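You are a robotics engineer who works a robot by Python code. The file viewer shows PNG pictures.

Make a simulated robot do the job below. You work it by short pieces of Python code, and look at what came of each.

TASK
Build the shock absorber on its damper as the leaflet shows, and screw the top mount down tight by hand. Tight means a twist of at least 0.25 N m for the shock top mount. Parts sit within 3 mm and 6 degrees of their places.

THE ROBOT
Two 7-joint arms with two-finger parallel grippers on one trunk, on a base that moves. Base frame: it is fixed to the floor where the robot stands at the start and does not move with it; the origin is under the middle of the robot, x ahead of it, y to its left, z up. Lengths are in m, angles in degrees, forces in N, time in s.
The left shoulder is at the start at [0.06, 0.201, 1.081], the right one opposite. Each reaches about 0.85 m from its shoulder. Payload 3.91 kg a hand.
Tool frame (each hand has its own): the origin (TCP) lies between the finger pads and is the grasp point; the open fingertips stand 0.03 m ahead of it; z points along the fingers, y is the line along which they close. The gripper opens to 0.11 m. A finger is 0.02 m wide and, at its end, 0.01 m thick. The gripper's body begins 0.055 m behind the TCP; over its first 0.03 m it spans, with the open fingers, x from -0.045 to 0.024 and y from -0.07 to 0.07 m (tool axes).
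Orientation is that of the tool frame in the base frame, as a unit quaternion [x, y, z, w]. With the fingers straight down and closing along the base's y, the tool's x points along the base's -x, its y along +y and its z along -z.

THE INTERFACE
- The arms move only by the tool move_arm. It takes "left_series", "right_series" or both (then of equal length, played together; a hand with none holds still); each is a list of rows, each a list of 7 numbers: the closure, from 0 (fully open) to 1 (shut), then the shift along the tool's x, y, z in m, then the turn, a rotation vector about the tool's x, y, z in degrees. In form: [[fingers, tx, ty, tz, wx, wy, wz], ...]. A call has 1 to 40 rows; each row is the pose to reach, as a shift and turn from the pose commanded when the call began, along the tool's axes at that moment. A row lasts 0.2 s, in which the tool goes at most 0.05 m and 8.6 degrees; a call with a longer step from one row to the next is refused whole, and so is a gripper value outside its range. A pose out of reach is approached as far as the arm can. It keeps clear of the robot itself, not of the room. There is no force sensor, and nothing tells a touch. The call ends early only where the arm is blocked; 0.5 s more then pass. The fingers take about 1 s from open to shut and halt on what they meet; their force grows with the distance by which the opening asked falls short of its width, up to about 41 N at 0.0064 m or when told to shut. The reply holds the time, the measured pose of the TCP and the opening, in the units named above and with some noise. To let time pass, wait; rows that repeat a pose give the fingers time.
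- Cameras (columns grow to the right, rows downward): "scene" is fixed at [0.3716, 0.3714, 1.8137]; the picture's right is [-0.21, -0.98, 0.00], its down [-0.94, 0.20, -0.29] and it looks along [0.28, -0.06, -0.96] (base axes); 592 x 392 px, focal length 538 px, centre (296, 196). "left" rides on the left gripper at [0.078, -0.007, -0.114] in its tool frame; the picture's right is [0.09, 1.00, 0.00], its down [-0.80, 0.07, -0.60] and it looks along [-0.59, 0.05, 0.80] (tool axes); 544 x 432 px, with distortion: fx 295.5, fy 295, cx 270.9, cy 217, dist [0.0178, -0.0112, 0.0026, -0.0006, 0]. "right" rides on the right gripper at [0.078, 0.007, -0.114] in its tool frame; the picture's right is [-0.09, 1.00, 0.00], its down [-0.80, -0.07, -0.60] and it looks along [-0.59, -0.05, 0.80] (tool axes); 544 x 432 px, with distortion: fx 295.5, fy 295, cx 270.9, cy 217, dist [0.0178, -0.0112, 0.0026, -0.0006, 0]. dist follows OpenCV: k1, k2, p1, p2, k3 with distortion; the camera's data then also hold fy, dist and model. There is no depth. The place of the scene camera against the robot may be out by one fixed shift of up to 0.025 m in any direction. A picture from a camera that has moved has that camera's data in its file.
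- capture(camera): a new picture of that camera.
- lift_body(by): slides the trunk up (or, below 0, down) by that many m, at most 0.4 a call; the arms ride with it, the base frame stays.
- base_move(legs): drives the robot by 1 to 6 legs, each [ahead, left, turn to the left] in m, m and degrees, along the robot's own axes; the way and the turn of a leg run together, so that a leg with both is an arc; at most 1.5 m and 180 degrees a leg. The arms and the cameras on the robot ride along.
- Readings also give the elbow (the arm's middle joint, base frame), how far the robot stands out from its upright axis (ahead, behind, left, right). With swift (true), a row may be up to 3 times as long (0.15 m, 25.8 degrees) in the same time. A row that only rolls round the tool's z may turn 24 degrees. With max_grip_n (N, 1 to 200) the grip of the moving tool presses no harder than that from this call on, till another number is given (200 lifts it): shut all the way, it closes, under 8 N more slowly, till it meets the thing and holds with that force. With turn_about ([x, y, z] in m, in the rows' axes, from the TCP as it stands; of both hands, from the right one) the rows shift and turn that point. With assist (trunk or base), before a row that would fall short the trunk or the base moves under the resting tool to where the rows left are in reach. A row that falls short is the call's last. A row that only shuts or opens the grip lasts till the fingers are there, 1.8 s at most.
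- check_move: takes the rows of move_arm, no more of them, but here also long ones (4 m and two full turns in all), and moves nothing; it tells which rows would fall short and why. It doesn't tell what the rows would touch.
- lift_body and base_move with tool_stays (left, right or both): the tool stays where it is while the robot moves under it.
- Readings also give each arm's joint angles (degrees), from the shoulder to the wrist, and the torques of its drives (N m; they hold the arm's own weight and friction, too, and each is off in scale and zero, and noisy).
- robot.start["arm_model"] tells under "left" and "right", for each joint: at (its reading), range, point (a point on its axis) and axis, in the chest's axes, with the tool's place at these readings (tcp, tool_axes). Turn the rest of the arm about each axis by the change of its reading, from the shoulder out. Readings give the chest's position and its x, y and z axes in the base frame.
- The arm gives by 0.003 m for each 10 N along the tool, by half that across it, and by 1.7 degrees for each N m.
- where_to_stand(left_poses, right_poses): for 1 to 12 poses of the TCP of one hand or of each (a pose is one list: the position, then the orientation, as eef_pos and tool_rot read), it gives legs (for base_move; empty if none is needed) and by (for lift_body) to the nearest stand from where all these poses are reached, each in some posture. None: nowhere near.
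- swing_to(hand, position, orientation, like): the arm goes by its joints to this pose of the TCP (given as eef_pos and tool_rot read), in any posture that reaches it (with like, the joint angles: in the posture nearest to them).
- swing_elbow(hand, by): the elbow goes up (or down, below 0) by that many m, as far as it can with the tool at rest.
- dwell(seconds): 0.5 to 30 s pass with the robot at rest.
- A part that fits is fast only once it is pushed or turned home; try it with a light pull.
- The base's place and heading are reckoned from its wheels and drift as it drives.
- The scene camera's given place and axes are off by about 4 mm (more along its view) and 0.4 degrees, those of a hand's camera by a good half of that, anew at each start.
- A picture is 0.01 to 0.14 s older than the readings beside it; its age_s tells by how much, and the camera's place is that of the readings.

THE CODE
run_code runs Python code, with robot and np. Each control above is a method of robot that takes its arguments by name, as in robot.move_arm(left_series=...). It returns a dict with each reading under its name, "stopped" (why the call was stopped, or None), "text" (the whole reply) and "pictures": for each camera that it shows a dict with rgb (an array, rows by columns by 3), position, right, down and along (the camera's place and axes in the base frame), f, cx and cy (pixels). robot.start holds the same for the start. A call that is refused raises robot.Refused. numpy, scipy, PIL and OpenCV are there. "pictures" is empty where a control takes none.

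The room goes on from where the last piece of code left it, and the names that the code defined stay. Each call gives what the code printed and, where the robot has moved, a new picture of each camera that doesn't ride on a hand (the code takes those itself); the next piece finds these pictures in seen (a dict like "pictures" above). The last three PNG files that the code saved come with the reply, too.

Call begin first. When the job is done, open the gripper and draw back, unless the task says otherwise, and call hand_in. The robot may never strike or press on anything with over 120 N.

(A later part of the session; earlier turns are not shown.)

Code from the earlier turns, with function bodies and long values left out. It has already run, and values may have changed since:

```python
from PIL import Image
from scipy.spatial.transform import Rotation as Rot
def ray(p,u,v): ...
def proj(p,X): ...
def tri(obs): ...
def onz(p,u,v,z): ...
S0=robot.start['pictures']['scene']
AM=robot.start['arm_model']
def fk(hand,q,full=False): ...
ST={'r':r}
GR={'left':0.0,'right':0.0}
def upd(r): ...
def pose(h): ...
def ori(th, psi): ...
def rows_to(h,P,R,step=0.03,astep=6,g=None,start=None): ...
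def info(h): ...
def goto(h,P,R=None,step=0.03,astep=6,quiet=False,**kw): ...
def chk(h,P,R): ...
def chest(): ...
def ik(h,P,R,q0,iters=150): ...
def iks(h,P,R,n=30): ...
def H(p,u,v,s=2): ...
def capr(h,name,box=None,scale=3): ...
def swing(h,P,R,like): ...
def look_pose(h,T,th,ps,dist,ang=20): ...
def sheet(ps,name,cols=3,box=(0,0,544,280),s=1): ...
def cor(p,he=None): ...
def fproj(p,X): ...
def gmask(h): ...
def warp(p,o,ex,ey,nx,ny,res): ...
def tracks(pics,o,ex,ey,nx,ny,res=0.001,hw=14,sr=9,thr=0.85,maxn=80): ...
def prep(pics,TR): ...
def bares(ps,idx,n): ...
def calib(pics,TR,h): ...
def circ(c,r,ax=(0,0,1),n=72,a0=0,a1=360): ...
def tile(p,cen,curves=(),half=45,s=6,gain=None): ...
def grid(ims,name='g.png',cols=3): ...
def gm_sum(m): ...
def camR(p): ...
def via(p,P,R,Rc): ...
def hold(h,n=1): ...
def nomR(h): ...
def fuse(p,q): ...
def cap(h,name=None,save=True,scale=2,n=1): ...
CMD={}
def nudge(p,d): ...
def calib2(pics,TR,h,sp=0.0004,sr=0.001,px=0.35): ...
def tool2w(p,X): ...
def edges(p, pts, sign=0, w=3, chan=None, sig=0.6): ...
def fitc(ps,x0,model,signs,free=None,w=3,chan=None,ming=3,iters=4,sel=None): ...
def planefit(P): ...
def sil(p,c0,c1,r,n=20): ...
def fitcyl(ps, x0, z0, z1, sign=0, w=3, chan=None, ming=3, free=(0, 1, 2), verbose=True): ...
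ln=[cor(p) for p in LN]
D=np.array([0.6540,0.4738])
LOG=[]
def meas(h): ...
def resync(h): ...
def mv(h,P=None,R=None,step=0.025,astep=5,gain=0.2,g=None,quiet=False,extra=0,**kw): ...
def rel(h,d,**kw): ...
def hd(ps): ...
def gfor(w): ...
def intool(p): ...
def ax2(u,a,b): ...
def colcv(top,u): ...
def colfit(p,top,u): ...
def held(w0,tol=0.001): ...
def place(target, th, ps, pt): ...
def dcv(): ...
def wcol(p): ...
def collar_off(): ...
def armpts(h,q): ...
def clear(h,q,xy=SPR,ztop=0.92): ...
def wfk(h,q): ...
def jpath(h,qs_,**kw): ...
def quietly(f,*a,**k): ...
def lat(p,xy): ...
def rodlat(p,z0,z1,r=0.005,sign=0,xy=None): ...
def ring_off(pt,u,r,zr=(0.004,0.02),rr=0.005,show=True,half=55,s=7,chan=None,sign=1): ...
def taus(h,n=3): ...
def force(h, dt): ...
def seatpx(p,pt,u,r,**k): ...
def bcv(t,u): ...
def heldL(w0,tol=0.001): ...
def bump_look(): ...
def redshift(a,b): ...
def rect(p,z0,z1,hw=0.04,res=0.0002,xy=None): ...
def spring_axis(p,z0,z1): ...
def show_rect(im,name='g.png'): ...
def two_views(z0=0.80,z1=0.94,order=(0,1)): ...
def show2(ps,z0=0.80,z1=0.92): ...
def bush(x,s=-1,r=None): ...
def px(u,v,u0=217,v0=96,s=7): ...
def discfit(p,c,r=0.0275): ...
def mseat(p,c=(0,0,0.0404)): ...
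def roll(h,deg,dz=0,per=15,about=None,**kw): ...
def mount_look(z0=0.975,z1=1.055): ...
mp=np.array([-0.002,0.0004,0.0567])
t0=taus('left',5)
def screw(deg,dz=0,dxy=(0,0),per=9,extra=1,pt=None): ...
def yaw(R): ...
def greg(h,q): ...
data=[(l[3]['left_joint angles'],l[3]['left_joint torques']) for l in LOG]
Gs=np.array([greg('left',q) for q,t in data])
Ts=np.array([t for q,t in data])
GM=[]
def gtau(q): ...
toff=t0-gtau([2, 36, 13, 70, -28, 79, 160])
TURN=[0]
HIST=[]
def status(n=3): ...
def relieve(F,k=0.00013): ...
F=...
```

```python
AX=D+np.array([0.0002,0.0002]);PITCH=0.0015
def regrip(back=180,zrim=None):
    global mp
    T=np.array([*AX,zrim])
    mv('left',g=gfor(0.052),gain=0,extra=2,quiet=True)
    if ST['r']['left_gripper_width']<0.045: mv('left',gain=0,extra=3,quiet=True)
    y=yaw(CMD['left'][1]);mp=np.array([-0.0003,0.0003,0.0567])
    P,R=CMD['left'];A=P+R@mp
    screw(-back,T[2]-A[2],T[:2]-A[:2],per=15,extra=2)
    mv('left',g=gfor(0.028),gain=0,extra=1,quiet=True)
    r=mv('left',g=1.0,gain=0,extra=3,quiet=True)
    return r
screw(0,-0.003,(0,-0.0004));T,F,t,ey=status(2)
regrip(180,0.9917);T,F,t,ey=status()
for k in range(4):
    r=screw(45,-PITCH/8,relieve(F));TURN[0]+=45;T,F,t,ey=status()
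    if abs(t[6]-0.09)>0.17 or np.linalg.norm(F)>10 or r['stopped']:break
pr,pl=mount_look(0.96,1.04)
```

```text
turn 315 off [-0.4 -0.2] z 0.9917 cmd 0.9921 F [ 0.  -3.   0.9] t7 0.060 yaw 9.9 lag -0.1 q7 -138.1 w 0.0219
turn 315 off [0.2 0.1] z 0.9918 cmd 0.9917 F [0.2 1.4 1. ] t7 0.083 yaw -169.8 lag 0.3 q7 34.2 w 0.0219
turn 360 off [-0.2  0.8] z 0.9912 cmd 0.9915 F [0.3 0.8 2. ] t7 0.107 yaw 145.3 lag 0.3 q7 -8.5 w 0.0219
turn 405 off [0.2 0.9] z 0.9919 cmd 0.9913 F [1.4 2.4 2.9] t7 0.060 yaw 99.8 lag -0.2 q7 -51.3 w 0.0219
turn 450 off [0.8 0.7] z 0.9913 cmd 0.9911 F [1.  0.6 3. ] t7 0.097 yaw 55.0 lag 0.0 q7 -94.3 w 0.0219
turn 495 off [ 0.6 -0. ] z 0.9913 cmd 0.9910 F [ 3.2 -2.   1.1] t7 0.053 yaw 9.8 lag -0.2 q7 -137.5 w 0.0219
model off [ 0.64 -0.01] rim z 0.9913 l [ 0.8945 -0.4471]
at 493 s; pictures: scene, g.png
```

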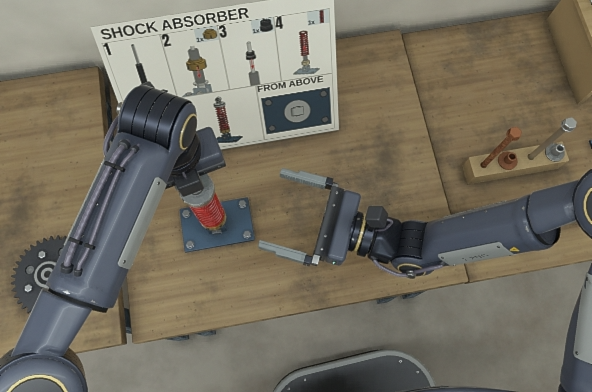

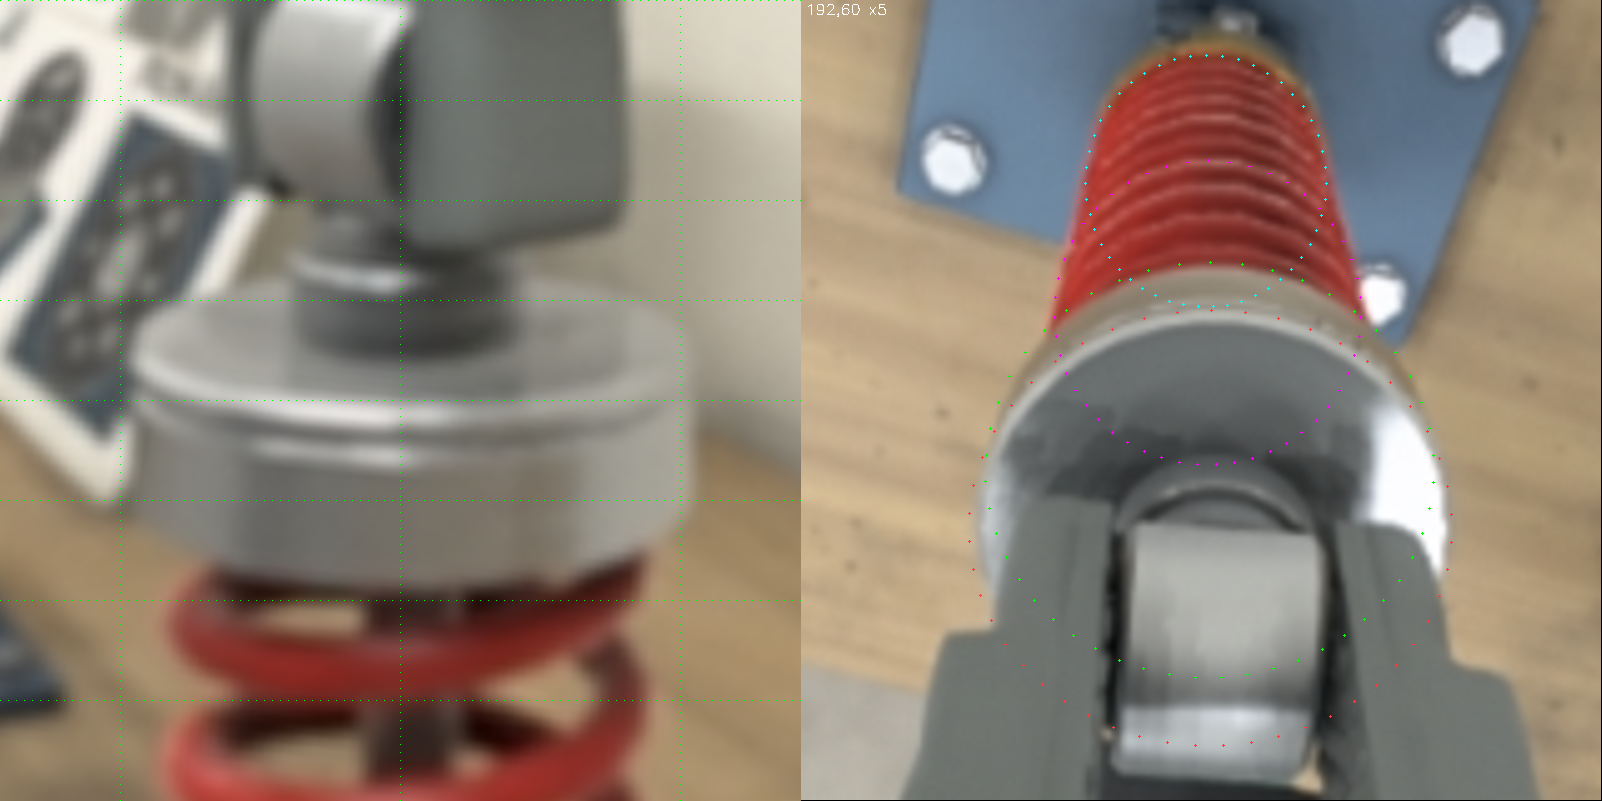

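```python
AX=D+np.array([0.0005,0.0003])
def regrip(back=180,zrim=None,force_n=15):
    global mp
    T=np.array([*AX,zrim])
    mv('left',g=gfor(0.052),gain=0,extra=2,quiet=True)
    if ST['r']['left_gripper_width']<0.045: mv('left',gain=0,extra=3,quiet=True)
    mp=np.array([-0.0006,0.0003,0.0567])
    P,R=CMD['left'];A=P+R@mp
    screw(-back,T[2]-A[2],T[:2]-A[:2],per=15,extra=2)
    mv('left',g=gfor(0.028),gain=0,extra=1,quiet=True)
    return mv('left',g=1.0,gain=0,extra=3,quiet=True,max_grip_n=force_n)
def stroke(total=180,st=10):
    done=0;adj=np.zeros(2);dzz=0;l=[]
    while done<total:
        r=screw(st,-0.00125*st/360+dzz,adj,per=10,extra=0);done+=st;TURN[0]+=st;adj=np.zeros(2);dzz=0
        t7=r['left_joint torques'][6];l.append(t7)
        if r['stopped'] or t7<-0.04 or r['left_gripper_width']>0.0235:
            print(l);status();return True
        if done%60==0:
            T,F,t,ey=status(2);adj=relieve(F);dzz=float(np.clip((F[2]-2.5)*0.00015,-0.0004,0.0004))
    print('t7 mean',np.mean(l).round(3),'min',min(l));return False
def zrim(): return (CMD['left'][0]+CMD['left'][1]@mp)[2]
for k in range(3):
    regrip(180,zrim())
    hit=stroke()
    if hit:break
pr,pl=mount_look(0.96,1.04)
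```

```text
turn 555 off [1.  0.1] z 0.9906 cmd 0.9907 F [ 0.5  0.2 -3.8] t7 0.075 yaw 130.0 lag 0.1 q7 -22.7 w 0.022
turn 615 off [ 0.4 -0.5] z 0.9905 cmd 0.9901 F [-0.1 -0.  -3.2] t7 0.095 yaw 70.0 lag 0.1 q7 -79.6 w 0.022
turn 675 off [ 0.2 -0.8] z 0.9905 cmd 0.9895 F [-2.8  0.7 -1.7] t7 0.075 yaw 9.9 lag -0.1 q7 -137.6 w 0.022
t7 mean 0.052 min 0.01
turn 735 off [ 1.1 -0.6] z 0.9907 cmd 0.9893 F [0.6 0.8 2.5] t7 0.050 yaw 130.1 lag 0.1 q7 -22.4 w 0.0223
turn 795 off [ 0.6 -0.4] z 0.9901 cmd 0.9891 F [-2.4  1.3  3.5] t7 0.055 yaw 70.0 lag 0.0 q7 -79.4 w 0.0223
turn 855 off [-0.  -0.5] z 0.9902 cmd 0.9891 F [0.5 0.7 1.8] t7 0.080 yaw 10.2 lag 0.2 q7 -137.2 w 0.0223
t7 mean 0.043 min -0.01
turn 915 off [0.  0.5] z 0.9899 cmd 0.9888 F [-1.5  2.8  3.2] t7 0.040 yaw 130.1 lag 0.2 q7 -21.9 w 0.022
turn 975 off [ 0.7 -0. ] z 0.9898 cmd 0.9887 F [ 1.6  2.3 -2.9] t7 0.035 yaw 69.9 lag -0.1 q7 -79.7 w 0.022
turn 1035 off [ 0.2 -0.3] z 0.9889 cmd 0.9881 F [-0.2  0.4 -4.3] t7 0.055 yaw 10.0 lag -0.0 q7 -137.3 w 0.022
t7 mean 0.039 min -0.03
model off [ 0.15 -0.32] rim z 0.9889 l [ 0.8933 -0.4495]
at 551 s; pictures: scene, g.png
```

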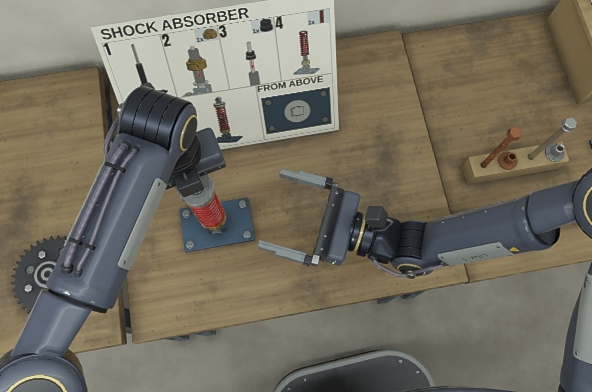

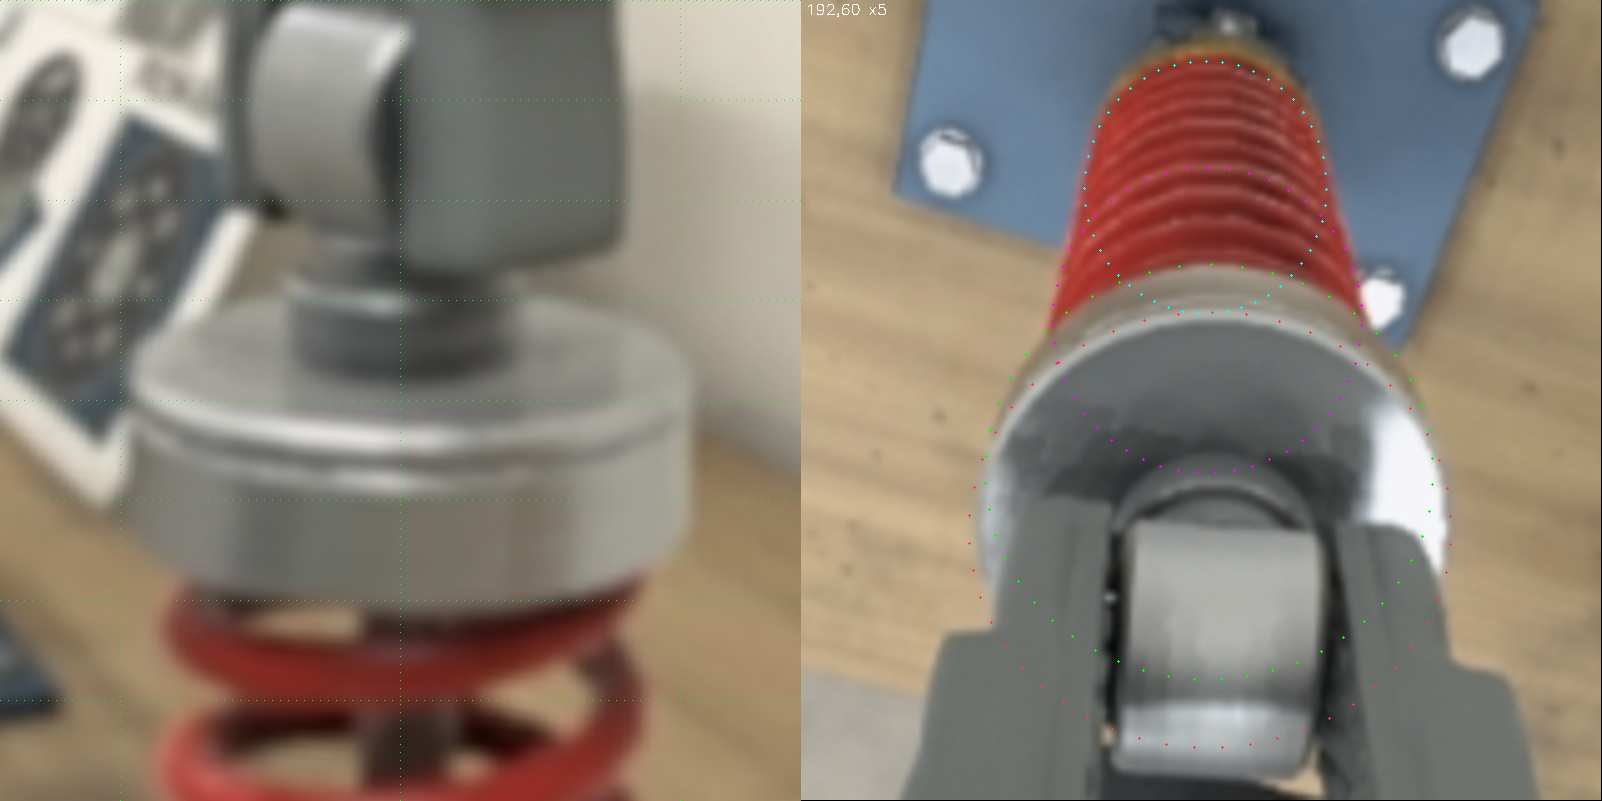

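```python
def stroke(total=180,st=6):
    done=0;adj=np.zeros(2);dzz=0;l=[]
    while done<total:
        r=screw(st,-0.0015*st/360+dzz,adj,per=10,extra=0);done+=st;TURN[0]+=st;adj=np.zeros(2);dzz=0
        t7=r['left_joint torques'][6];l.append(t7)
        if r['stopped'] or t7<-0.05 or r['left_gripper_width']>0.0235:
            print(l);status();return True
        if done%60==0:
            T,F,t,ey=status(2);adj=relieve(F);dzz=float(np.clip((F[2]-2.0)*0.00008,-0.0003,0.0003))
    print('t7 mean',np.mean(l).round(3),'min',min(l));return False
for k in range(3):
    regrip(180,zrim())
    hit=stroke()
    if hit:break
pr,pl=mount_look(0.96,1.04)
```

```text
turn 1095 off [1.1 0.3] z 0.9901 cmd 0.9879 F [-1.3  3.1  2.5] t7 0.030 yaw 130.1 lag 0.1 q7 -22.2 w 0.0219
turn 1155 off [ 0.  -0.2] z 0.9895 cmd 0.9877 F [-2.6  2.8 -3. ] t7 0.025 yaw 70.3 lag 0.4 q7 -79.1 w 0.0219
turn 1215 off [-0.4  0.1] z 0.9897 cmd 0.9871 F [ 0.8  3.  -1.3] t7 0.025 yaw 10.2 lag 0.2 q7 -136.9 w 0.0219
t7 mean 0.031 min 0.0
turn 1275 off [0.8 0.2] z 0.9890 cmd 0.9869 F [-1.3  3.   0.2] t7 0.025 yaw 130.4 lag 0.4 q7 -22.0 w 0.0222
turn 1335 off [ 0.7 -0.9] z 0.9889 cmd 0.9865 F [-5.5  1.9  0.7] t7 0.035 yaw 70.0 lag 0.1 q7 -79.8 w 0.0222
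turn 1395 off [-0.4 -0.2] z 0.9886 cmd 0.9861 F [-6.1  3.7  0.2] t7 0.055 yaw 10.1 lag 0.1 q7 -137.3 w 0.0222
t7 mean 0.027 min -0.02
turn 1455 off [ 1.2 -1. ] z 0.9889 cmd 0.9859 F [-0.6  4.3  0.9] t7 0.055 yaw 130.3 lag 0.3 q7 -21.7 w 0.0219
turn 1515 off [ 0.7 -0.7] z 0.9890 cmd 0.9855 F [-6.1 -0.   2.9] t7 0.030 yaw 70.1 lag 0.1 q7 -79.5 w 0.0219
turn 1575 off [-0.7 -0.6] z 0.9886 cmd 0.9854 F [-8.3  4.7  2.8] t7 0.080 yaw 10.2 lag 0.2 q7 -137.3 w 0.0219
t7 mean 0.024 min -0.01
model off [-0.74 -0.61] rim z 0.9886 l [ 0.8928 -0.4505]
at 632 s; pictures: scene, g.png
```

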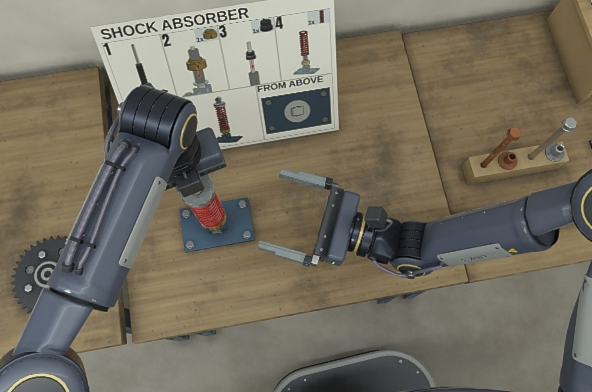

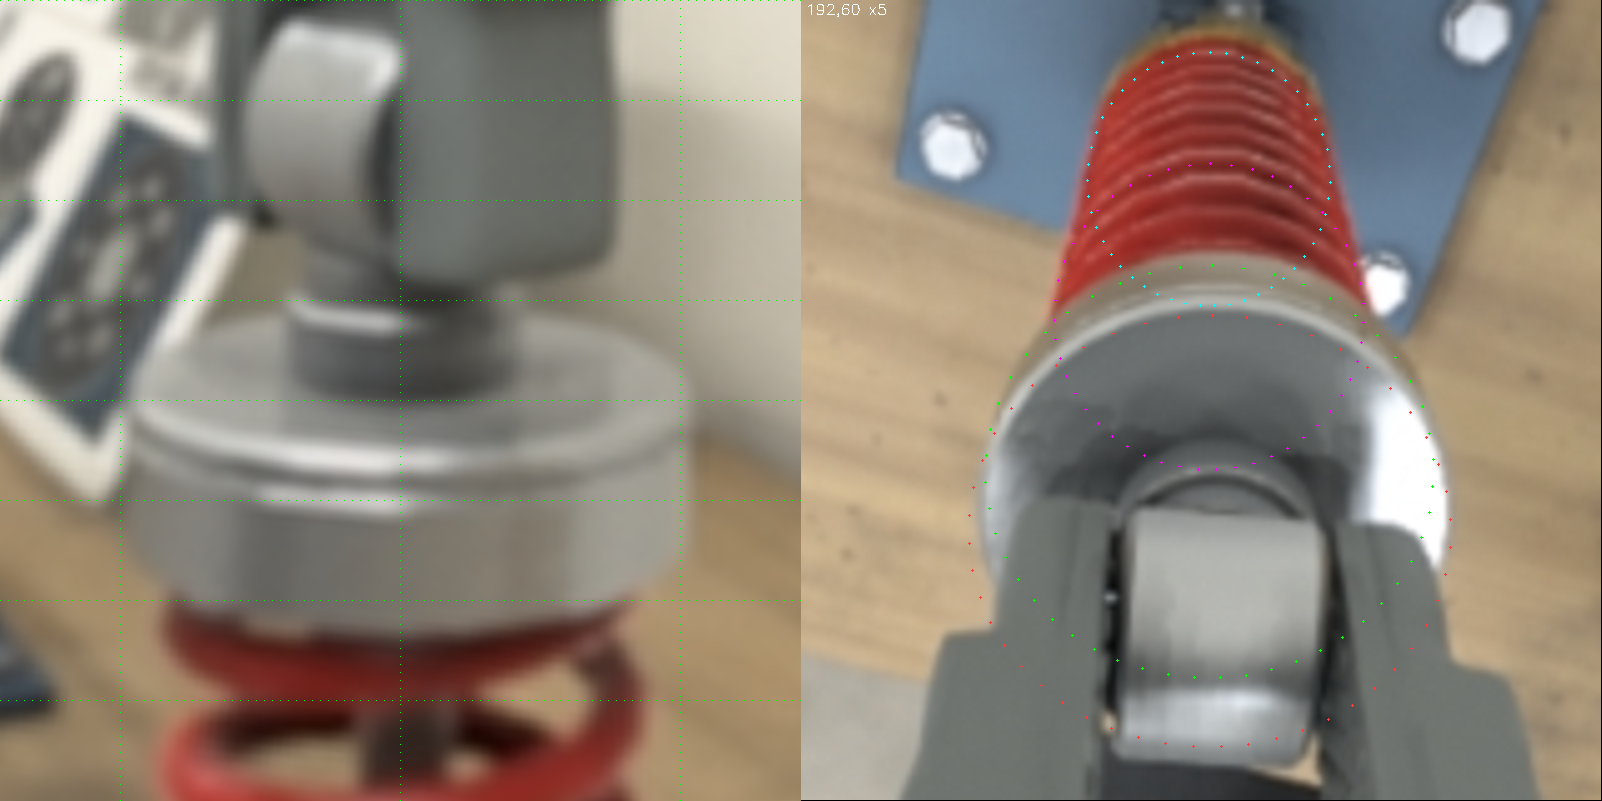

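```python
ZR=lambda:0.9868-0.0015*(TURN[0]-1575)/360
AX=D+np.array([0.0002,0.0])
def regrip(back=180,force_n=15):
    global mp
    mv('left',g=gfor(0.052),gain=0,extra=2,quiet=True)
    if ST['r']['left_gripper_width']<0.045: mv('left',gain=0,extra=3,quiet=True)
    mv('left',gain=0.8)
    mp=np.array([-0.0008,0.0003,0.0567]);T=np.array([*AX,ZR()])
    y=yaw(CMD['left'][1]);P,R=place(T,0,y,mp);mv('left',P,R,gain=0.3,extra=1,quiet=True)
    screw(-back,per=15,extra=2)
    mv('left',gain=0.5);P,R=place(T,0,y+back,mp);mv('left',P,R,gain=0,extra=1,quiet=True)
    mv('left',g=gfor(0.028),gain=0,extra=1,quiet=True)
    return mv('left',g=1.0,gain=0,extra=3,quiet=True,max_grip_n=force_n)
for k in range(2):
    regrip(180)
    hit=stroke()
    if hit:break
pr,pl=mount_look(0.96,1.04)
```

```text
l t 633.2 at [0.6565 0.4718 1.045 ] err mm [ 2.  -3.2  2.9] deg [-0.03  0.11  0.22] w 0.0522 q [28, 52, 64, 72, -63, 93, -137] tau [-6.25, -17.0, 6.19, -1.71, 0.0, 0.06, 0.11] 
l t 636.9 at [0.6543 0.4739 1.0453] err mm [0.3 0.3 1.2] deg [ 0.28 -0.02  0.19] w 0.0522 q [17, 42, 38, 72, -44, 82, 35] tau [-5.88, -15.97, 5.18, -3.27, -0.02, 0.09, 0.04] 
turn 1635 off [0.5 1.1] z 0.9877 cmd 0.9866 F [-2.2  3.2  2.4] t7 0.025 yaw 130.2 lag 0.0 q7 -21.9 w 0.0218
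turn 1695 off [ 0.8 -0.3] z 0.9877 cmd 0.9863 F [2.  2.6 3.4] t7 0.050 yaw 69.9 lag -0.3 q7 -79.3 w 0.0218
turn 1755 off [0.7 0.1] z 0.9875 cmd 0.9862 F [-0.3 -1.6  2. ] t7 0.105 yaw 9.9 lag -0.2 q7 -137.2 w 0.0218
t7 mean 0.032 min -0.01
l t 660.4 at [0.6552 0.4751 1.044 ] err mm [0.3 0.1 1.1] deg [-0.03 -0.12 -0.28] w 0.0521 q [28, 52, 66, 72, -64, 94, -137] tau [-6.55, -17.36, 6.21, -1.79, 0.06, 0.08, 0.16] 
l t 664.1 at [0.654  0.4723 1.0426] err mm [ 0.4 -0.7 -0.3] deg [-0.32  0.01 -0.16] w 0.0521 q [17, 42, 39, 73, -44, 82, 34] tau [-5.56, -16.4, 5.14, -3.17, 0.0, 0.09, 0.04] 
[0.02, 0.06, 0.01, 0.0, 0.03, 0.01, -0.01, -0.1]
turn 1803 off [0.1 0.3] z 0.9860 cmd 0.9859 F [ 0.4  3.  -0.9] t7 -0.080 yaw 142.4 lag 0.5 q7 -10.2 w 0.0219
model off [0.07 0.26] rim z 0.986 l [ 0.8938 -0.4485]
at 674 s; pictures: scene, g.png
```

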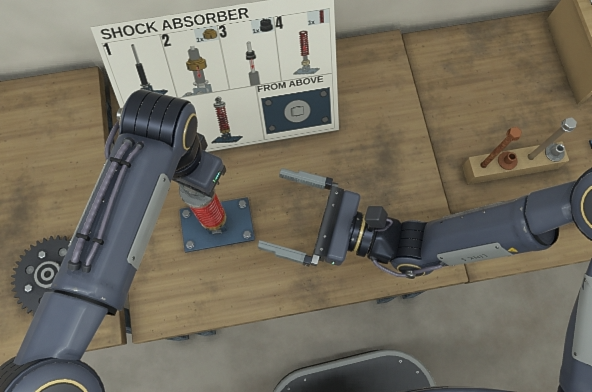

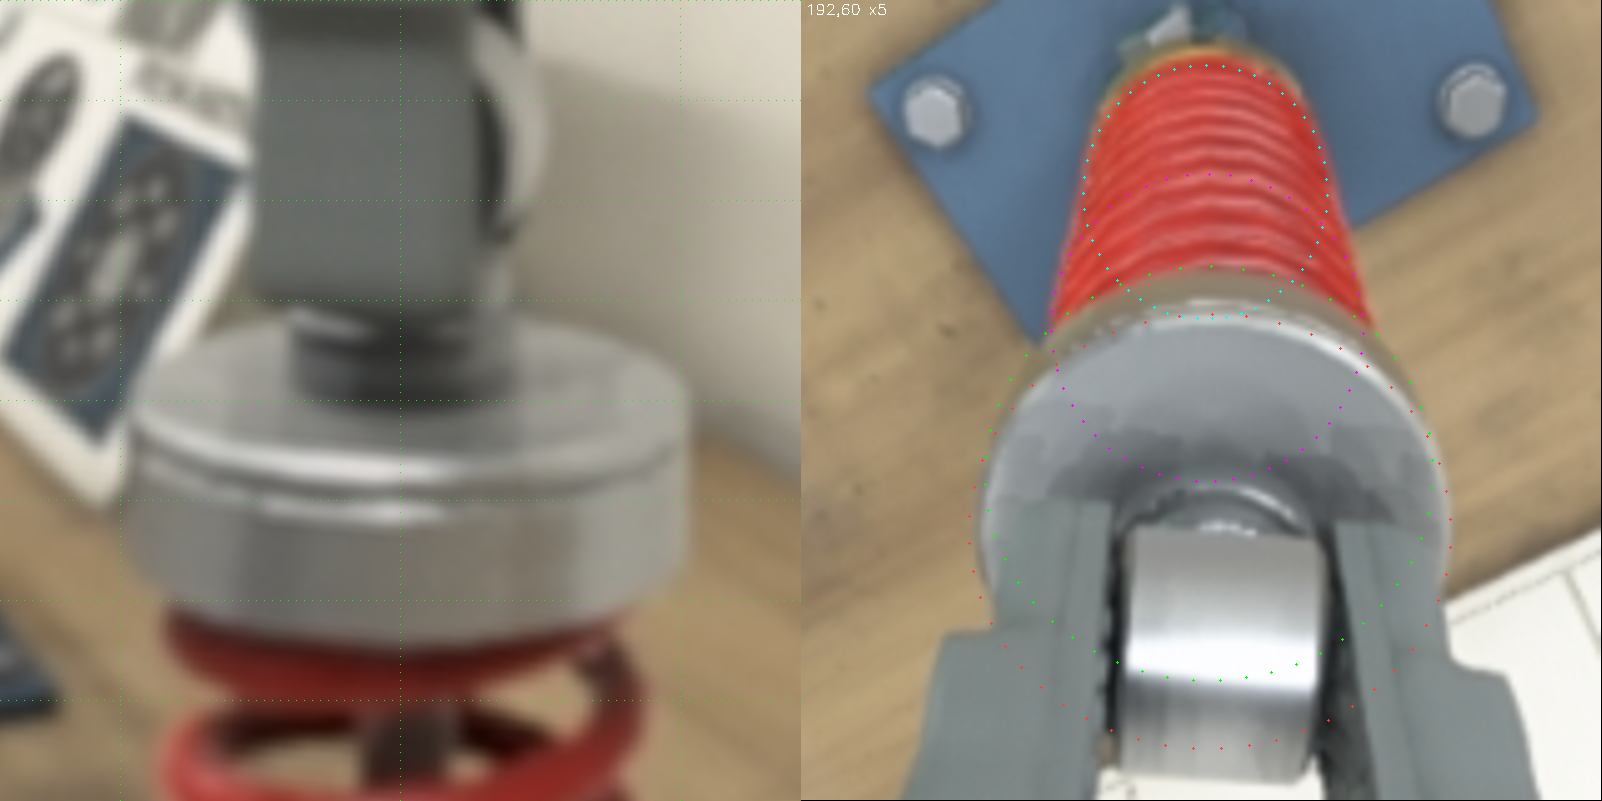

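```python
mv('left',g=1.0,gain=0,extra=3,quiet=True,max_grip_n=40)
T,F,t,ey=status(4)
for k in range(12):
    r=screw(2,0,relieve(F),extra=1);TURN[0]+=2;T,F,t,ey=status(4)
    if 0.09-t[6]>0.33 or r['stopped']:break
pr,pl=mount_look(0.96,1.04)
```

```text
turn 1803 off [0.3 0.1] z 0.9868 cmd 0.9859 F [ 0.7  3.4 -0.9] t7 -0.020 yaw 142.0 lag 0.1 q7 -10.5 w 0.022
turn 1805 off [0.6 0.1] z 0.9862 cmd 0.9859 F [ 0.5  1.3 -1.2] t7 -0.075 yaw 140.1 lag 0.2 q7 -12.4 w 0.022
turn 1807 off [0.1 0.5] z 0.9865 cmd 0.9859 F [-0.1  0.9 -0.7] t7 -0.045 yaw 138.3 lag 0.4 q7 -14.2 w 0.022
turn 1809 off [0.3 0.8] z 0.9865 cmd 0.9859 F [ 0.4  0.8 -1.2] t7 -0.113 yaw 136.4 lag 0.5 q7 -16.1 w 0.022
turn 1811 off [0.5 0.3] z 0.9864 cmd 0.9859 F [ 0.7  0.8 -1.3] t7 -0.140 yaw 134.2 lag 0.2 q7 -18.2 w 0.022
turn 1813 off [0.6 0.2] z 0.9865 cmd 0.9859 F [ 0.5  0.9 -1. ] t7 -0.133 yaw 132.4 lag 0.4 q7 -19.9 w 0.022
turn 1815 off [0.3 0.3] z 0.9860 cmd 0.9859 F [-0.6  1.  -0.3] t7 -0.110 yaw 130.4 lag 0.5 q7 -21.8 w 0.022
turn 1817 off [0.3 0.2] z 0.9870 cmd 0.9859 F [-0.8  1.  -0.2] t7 -0.150 yaw 128.5 lag 0.6 q7 -23.3 w 0.022
turn 1819 off [0.4 0.4] z 0.9864 cmd 0.9859 F [-0.2  0.9 -0.4] t7 -0.158 yaw 126.5 lag 0.6 q7 -25.2 w 0.022
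turn 1821 off [0.5 0.3] z 0.9868 cmd 0.9859 F [-0.2  1.  -0.6] t7 -0.162 yaw 124.4 lag 0.5 q7 -27.3 w 0.022
turn 1823 off [0.4 0.5] z 0.9868 cmd 0.9859 F [-0.   1.  -0.2] t7 -0.190 yaw 122.4 lag 0.4 q7 -29.2 w 0.022
turn 1825 off [0.3 0.7] z 0.9866 cmd 0.9859 F [ 0.9  0.6 -1.5] t7 -0.320 yaw 120.5 lag 0.5 q7 -31.1 w 0.022
model off [0.31 0.68] rim z 0.9866 l [ 0.8938 -0.4485]
at 699 s; pictures: scene, g.png
```

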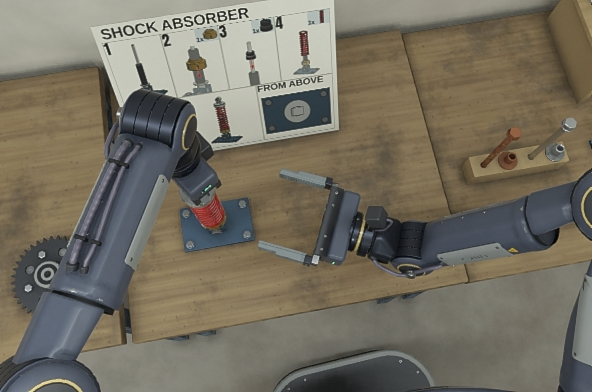

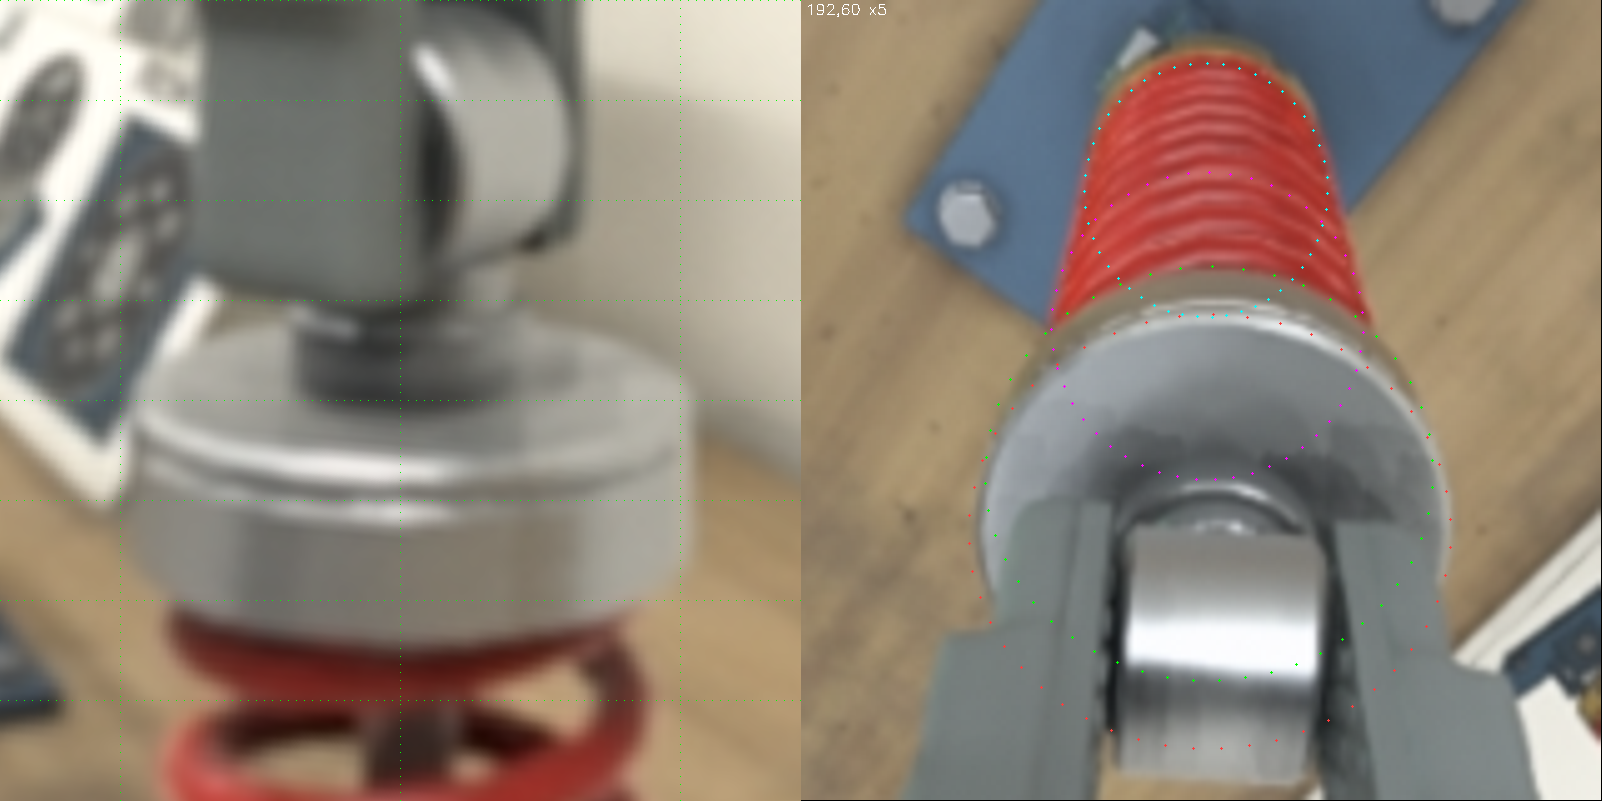

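```python
T,F,t,ey=status(6)
r=screw(0.7,0,extra=2);TURN[0]+=0.7;T,F,t,ey=status(6)
```

```text
turn 1825 off [0.3 0.7] z 0.9866 cmd 0.9859 F [ 0.3  0.8 -0.9] t7 -0.142 yaw 120.3 lag 0.4 q7 -31.2 w 0.022
turn 1826 off [0.6 0.4] z 0.9866 cmd 0.9859 F [-0.5  1.  -0.2] t7 -0.185 yaw 119.6 lag 0.4 q7 -31.9 w 0.022
at 705 s; pictures: scene
```

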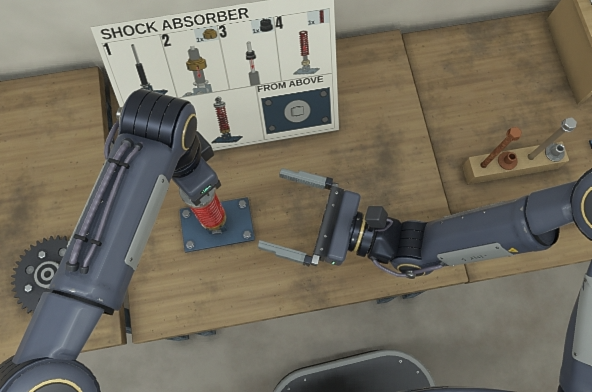

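```python
for k in range(16):
    r=screw(2,-0.0015*2/360,relieve(F),extra=0);TURN[0]+=2;a=r['left_joint torques'][6];T,F,t,ey=status(3)
    print('    twist at end of move %.2f'%(0.09-a))
    if 0.09-t[6]>0.55 or 0.09-a>0.65 or r['stopped'] or r['left_gripper_width']>0.0228:break
pr,pl=mount_look(0.96,1.04)
```

```text
turn 1828 off [0.1 0.3] z 0.9867 cmd 0.9858 F [-0.1  0.9 -0.5] t7 -0.300 yaw 117.9 lag 0.7 q7 -33.6 w 0.022
    twist at end of move 0.49
turn 1830 off [0.  0.4] z 0.9869 cmd 0.9858 F [ 0.9  0.6 -1.5] t7 -0.350 yaw 115.9 lag 0.7 q7 -35.5 w 0.022
    twist at end of move 0.41
turn 1832 off [0.2 0.1] z 0.9868 cmd 0.9858 F [ 1.1  0.5 -1.6] t7 -0.373 yaw 113.9 lag 0.7 q7 -37.4 w 0.022
    twist at end of move 0.44
turn 1834 off [0.9 0.6] z 0.9863 cmd 0.9858 F [ 1.1  0.5 -1.5] t7 -0.390 yaw 112.0 lag 0.8 q7 -39.2 w 0.022
    twist at end of move 0.46
turn 1836 off [0.6 0.3] z 0.9868 cmd 0.9858 F [ 4.2  2.  -0.8] t7 -0.403 yaw 110.2 lag 0.9 q7 -40.9 w 0.022
    twist at end of move 0.51
turn 1838 off [0.7 0.5] z 0.9869 cmd 0.9858 F [ 1.   0.8 -1.1] t7 -0.453 yaw 108.0 lag 0.8 q7 -43.1 w 0.022
    twist at end of move 0.60
turn 1840 off [0.3 0.8] z 0.9866 cmd 0.9858 F [ 1.2  0.5 -1.4] t7 -0.447 yaw 106.2 lag 0.9 q7 -44.9 w 0.022
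    twist at end of move 0.55
turn 1842 off [0.7 0. ] z 0.9868 cmd 0.9858 F [0.3 1.  2.6] t7 -0.383 yaw 103.8 lag 0.6 q7 -47.1 w 0.022
    twist at end of move 0.51
turn 1844 off [0.5 0.7] z 0.9869 cmd 0.9858 F [0.6 1.  2.7] t7 -0.463 yaw 102.2 lag 0.9 q7 -48.8 w 0.022
    twist at end of move 0.61
model off [0.54 0.7 ] rim z 0.9869 l [ 0.8938 -0.4485]
at 718 s; pictures: scene, g.png
```

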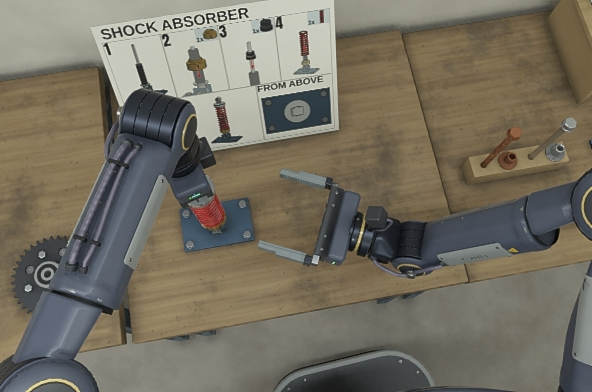

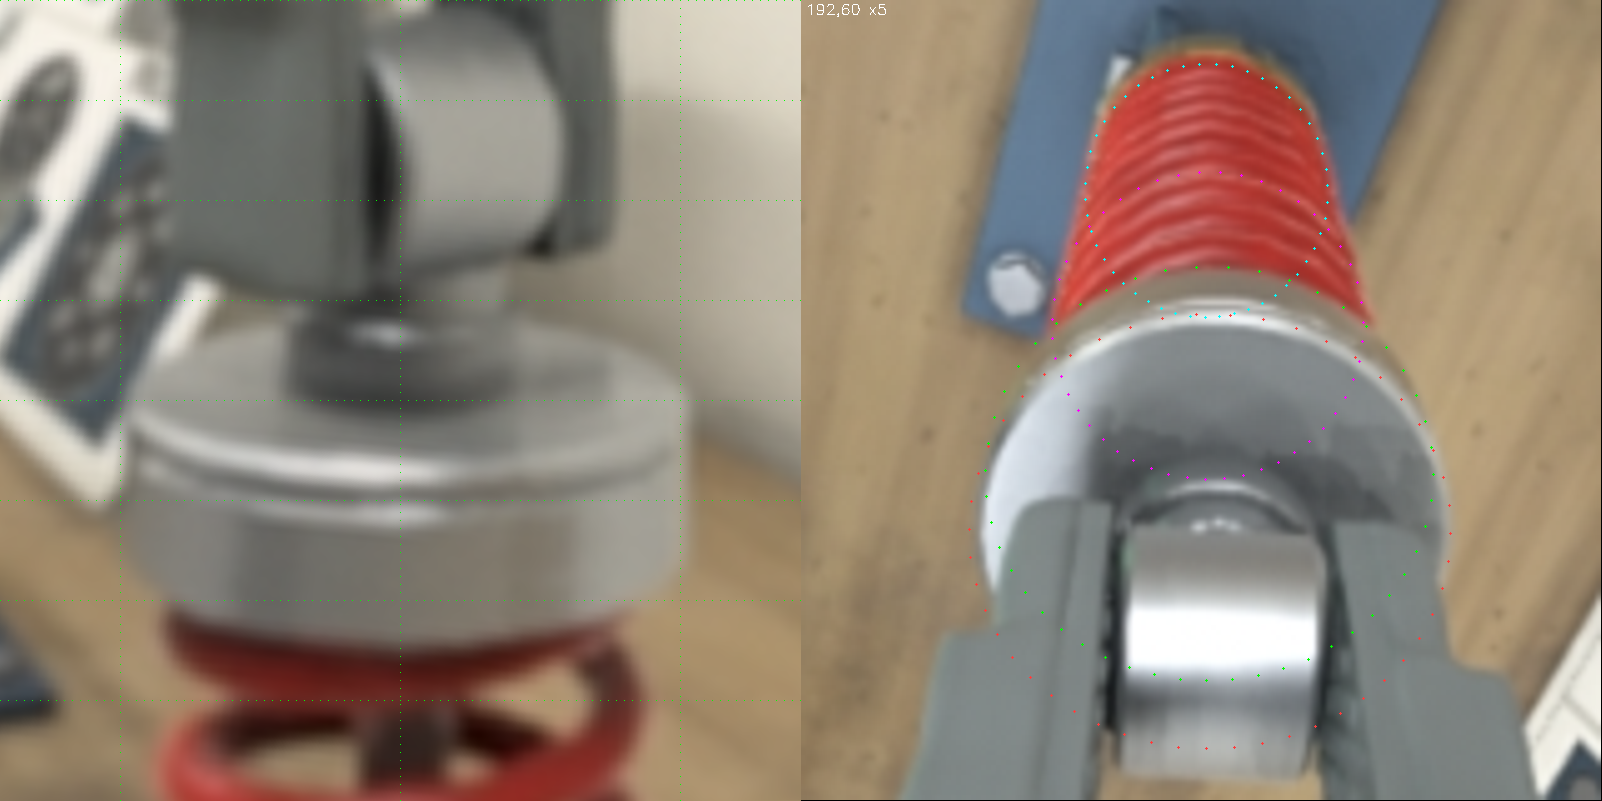

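```python
bs=np.array([onz(ln[5],*uv,0.772) for uv in [(208,186),(232,221),(270,147),(297,182)]]);print(bs)
v=(bs[0]+bs[1]-bs[2]-bs[3]);plate=np.degrees(np.arctan2(v[1],v[0]));print('plate long axis',plate)
for k in range(8):
    y=yaw(cap('left',save=False)['tcp'][1])
    if y<plate+1.0:break
    r=screw(2,-0.0015*2/360,relieve(F),extra=0);TURN[0]+=2;a=r['left_joint torques'][6];T,F,t,ey=status(3)
    print('    twist at end of move %.2f'%(0.09-a))
    if 0.09-t[6]>0.75 or 0.09-a>0.85 or r['stopped'] or r['left_gripper_width']>0.0228:break
pr,pl=mount_look(0.96,1.04)
```

```text
[[0.6882 0.5302 0.772 ]
 [0.6228 0.5321 0.772 ]
 [0.6839 0.4156 0.772 ]
 [0.6136 0.4152 0.772 ]]
plate long axis 86.68340464626597
turn 1846 off [0.7 1. ] z 0.9865 cmd 0.9858 F [0.6 1.  2.6] t7 -0.463 yaw 100.4 lag 1.2 q7 -50.5 w 0.022
    twist at end of move 0.62
turn 1848 off [0.7 0.5] z 0.9863 cmd 0.9858 F [3.3 0.8 3.2] t7 -0.503 yaw 98.0 lag 0.8 q7 -52.7 w 0.022
    twist at end of move 0.69
turn 1850 off [1.1 0.1] z 0.9867 cmd 0.9857 F [0.8 1.  2.9] t7 -0.513 yaw 96.3 lag 1.0 q7 -53.9 w 0.022
    twist at end of move 0.71
turn 1852 off [0.9 0.3] z 0.9861 cmd 0.9857 F [0.5 1.1 2.7] t7 -0.547 yaw 93.9 lag 0.7 q7 -56.2 w 0.0221
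    twist at end of move 0.71
turn 1854 off [ 0.3 -0. ] z 0.9865 cmd 0.9857 F [0.4 1.1 2.7] t7 -0.597 yaw 92.3 lag 1.1 q7 -57.8 w 0.0221
    twist at end of move 0.76
turn 1856 off [1.  0.5] z 0.9863 cmd 0.9857 F [-0.1  1.3  3.3] t7 -0.553 yaw 90.1 lag 0.8 q7 -59.9 w 0.0221
    twist at end of move 0.73
turn 1858 off [0.8 0.2] z 0.9861 cmd 0.9857 F [0.1 1.2 3. ] t7 -0.620 yaw 88.4 lag 1.1 q7 -61.6 w 0.0221
    twist at end of move 0.76
turn 1860 off [0.8 0.4] z 0.9861 cmd 0.9857 F [ 0.3 -1.6  1.7] t7 -0.643 yaw 86.2 lag 1.0 q7 -63.8 w 0.0221
    twist at end of move 0.78
model off [0.75 0.38] rim z 0.9861 l [ 0.8935 -0.449 ]
at 730 s; pictures: scene, g.png
```

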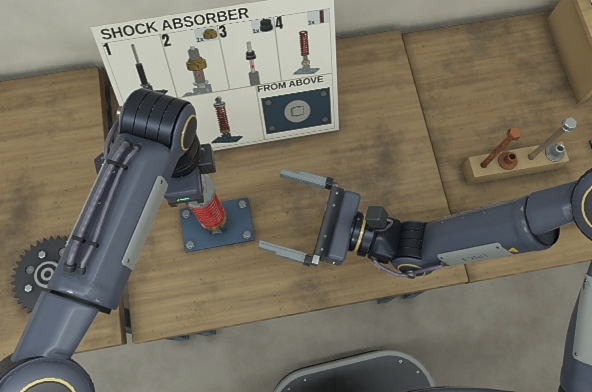

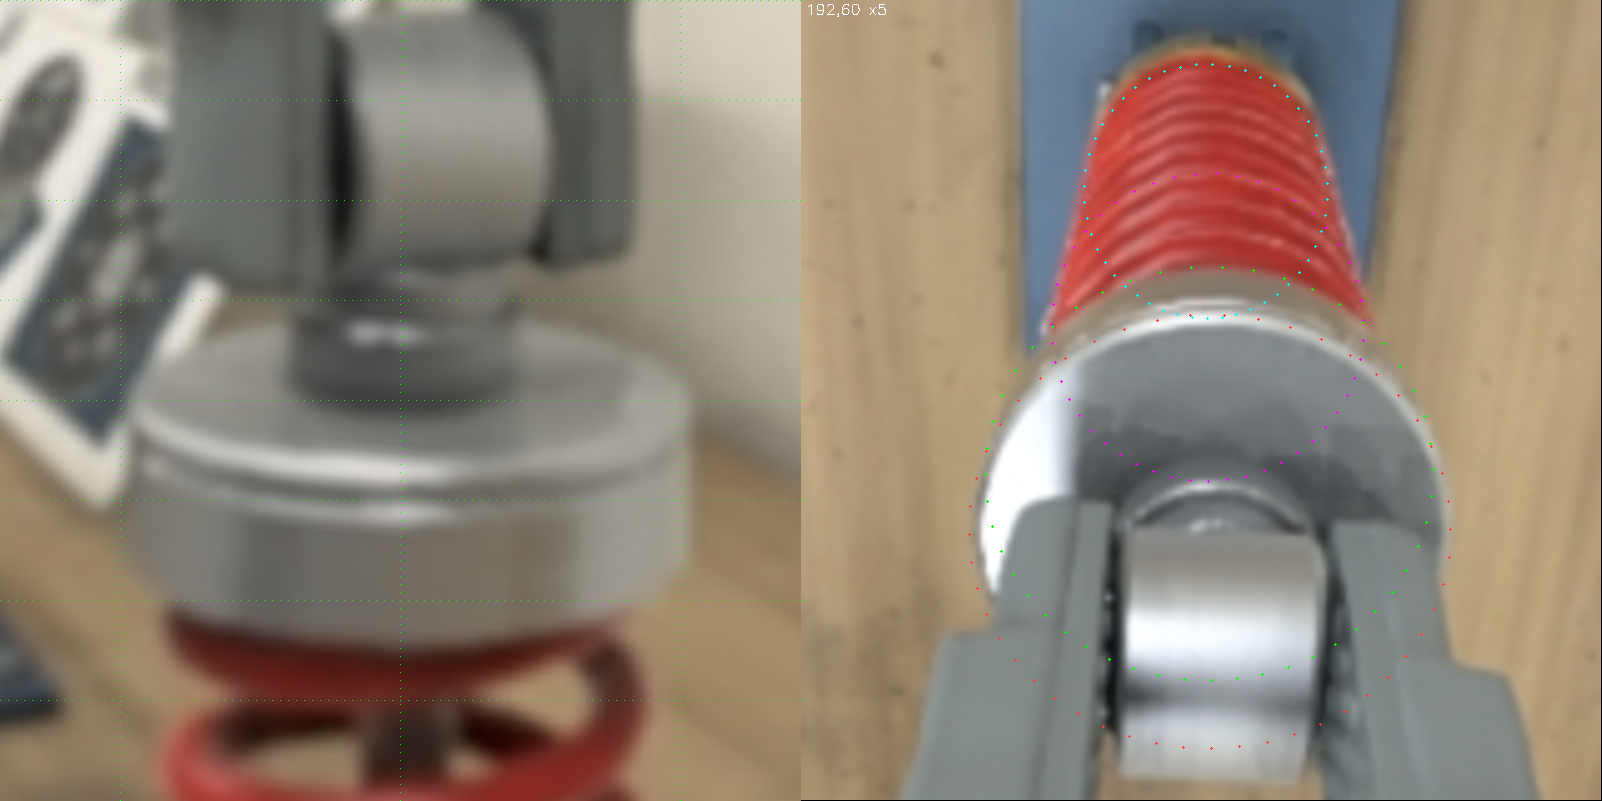

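```python
screw(-1.0,0,extra=1);T,F,t,ey=status(2)
mv('left',g=0.0,gain=0,extra=4)
rel('left',[0,0,0.05],step=0.008,gain=0.4)
p=cap('left',save=False,n=2)
top_tile=tile(p,[272,130],half=(130,125),s=3)
rel('left',[0,0,0.04],step=0.012,quiet=True)
roll('left',-100,quiet=True)
mv('left',[0.55,0.58,1.16],ori(0,-110),quiet=True)
mv('left',[0.52,0.57,1.10],ori(60,-45),quiet=True)
mv('left',[0.50,0.57,0.99],ori(78,-33),extra=1)
mv('right',[0.575,0.32,0.98],ori(82,62),extra=1)
pl=cap('left',save=False,n=3);pr=cap('right',save=False,n=3)
ims=[]
for q in(pl,pr):
    im=rect(q,0.76,1.06,hw=0.05,res=0.0003)[0].copy();im[::8,im.shape[1]//2]=(0,255,0);ims.append(im)
    x,l,_,n,e=spring_axis(q,0.86,0.97);print(l,x*[1000,57.3,1000],n)
grid(ims,cols=2);Image.fromarray(top_tile).save('top.png')
```

```text
turn 1860 off [0.8 0.5] z 0.9862 cmd 0.9857 F [0.3 0.2 2.9] t7 0.020 yaw 86.3 lag 0.1 q7 -63.7 w 0.0221
l t 733.2 at [0.6541 0.4747 1.0433] err mm [-0.9 -1.1  0.8] deg [-0.06  0.22  0.2 ] w 0.1096 q [25, 48, 56, 73, -56, 89, -64] tau [-6.05, -16.81, 5.7, -2.45, 0.0, 0.09, 0.09] 
l t 735.1 at [0.6545 0.4744 1.093 ] err mm [-0.5 -1.4  0.6] deg [-0.07  0.22  0.24] w 0.1096 q [22, 45, 56, 67, -54, 94, -66] tau [-6.35, -16.38, 5.5, -2.71, 0.02, 0.11, 0.08] 
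l t 746.7 at [0.4994 0.5714 0.9904] err mm [-0.6  1.4  0.4] deg [ 0.16  0.03 -0.19] w 0.1096 q [71, 26, 21, 127, 83, 58, 14] tau [-2.7, -11.76, 2.96, 0.09, 0.2, 1.04, 0.07] 
r t 747.6 at [0.5749 0.32   0.9785] err mm [-0.1  0.  -1.5] deg [-0.01 -0.11 -0.1 ] w 0.1102 q [0, 53, 13, 117, 127, 50, -9] tau [-2.14, -12.58, 4.86, -1.44, -0.04, 0.71, -0.06] 
[-0.562  -0.8271] [ 0.3063 -0.102  23.9421] 15
[ 0.8951 -0.4459] [ 0.1962  0.0555 24.3682] 15
at 748 s; pictures: scene, g.png, top.png
```

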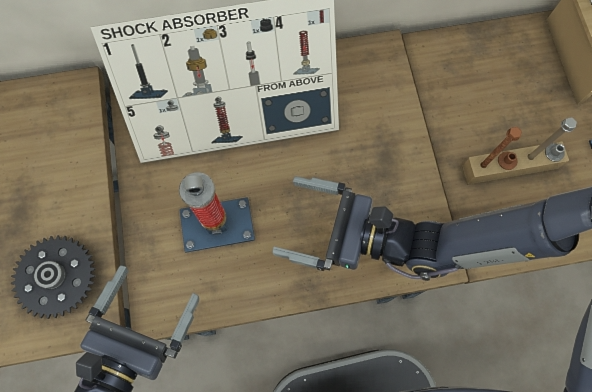

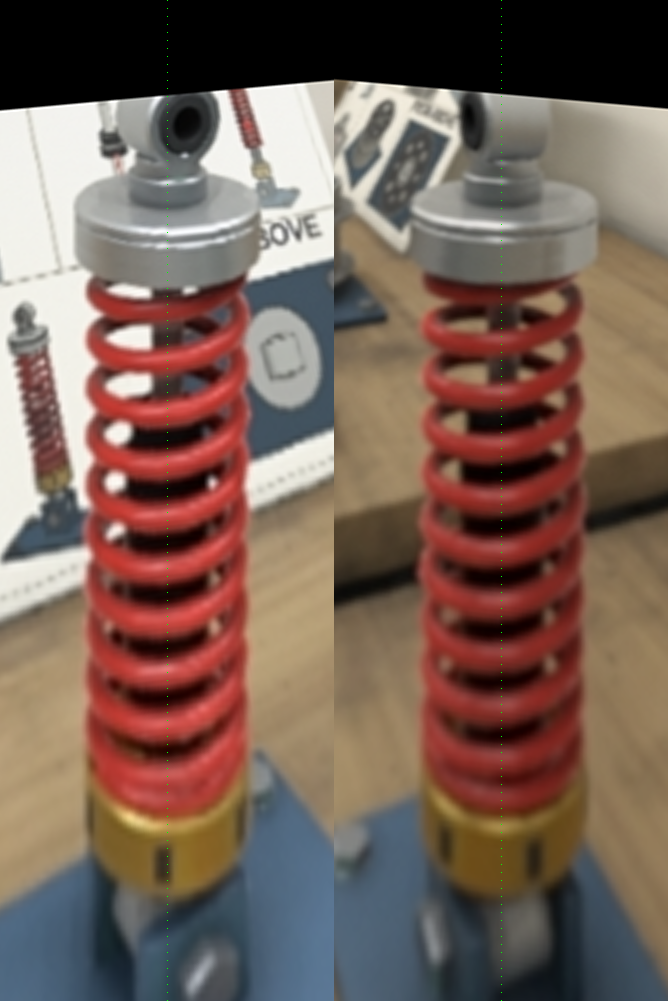

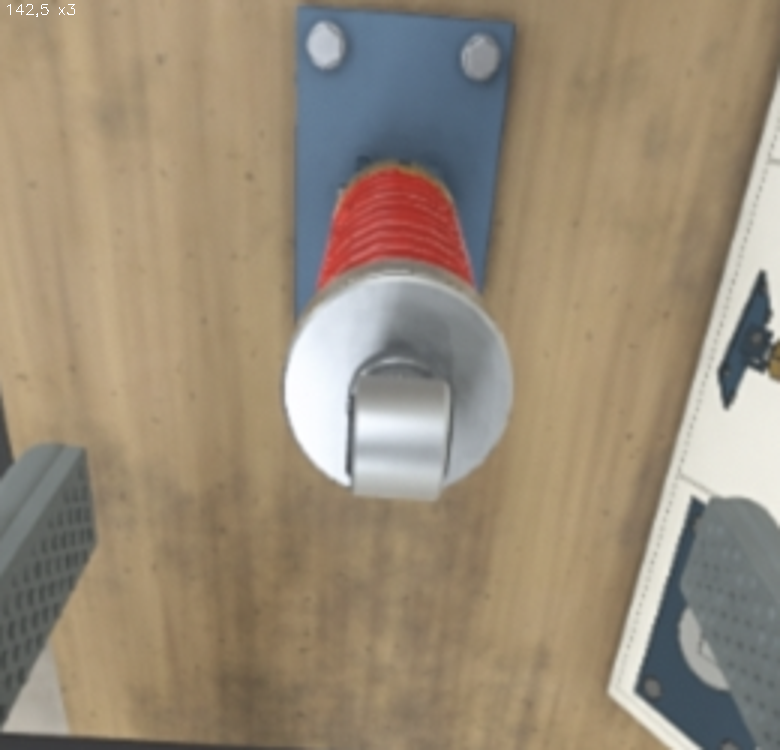

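```python
mv('left',[0.46,0.66,1.14],ori(65,-40))
mv('right',[0.52,0.16,1.10],ori(72,60),quiet=True)
mv('right',[0.46,0.0,1.15],ori(70,50))
upd(robot.dwell(seconds=2))
s=cap('scene',save=False)
d=np.abs(s['rgb'].astype(float)/s['rgb'].mean()-S0['rgb'].astype(float)/S0['rgb'].mean()).mean(2)
dd=np.repeat(np.clip(d*400,0,255).astype(np.uint8)[...,None],3,2)
grid([S0['rgb'],s['rgb'],dd],cols=3)
```

```text
l t 749.7 at [0.4606 0.6597 1.1394] err mm [ 0.6 -0.3 -0.6] deg [-0.12 -0.05 -0.1 ] w 0.1096 q [73, 1, 15, 106, 55, 79, 59] tau [-2.03, -10.2, 2.0, -4.07, 0.99, 0.63, 0.06] 
r t 754.1 at [0.4603 0.0004 1.1488] err mm [ 0.3  0.4 -1.2] deg [ 0.28 -0.26  0.19] w 0.1102 q [30, -10, -7, 126, 60, 68, 58] tau [0.48, -4.39, 2.29, -4.54, 1.08, 0.35, -0.02]
at 756 s; pictures: scene, g.png
```

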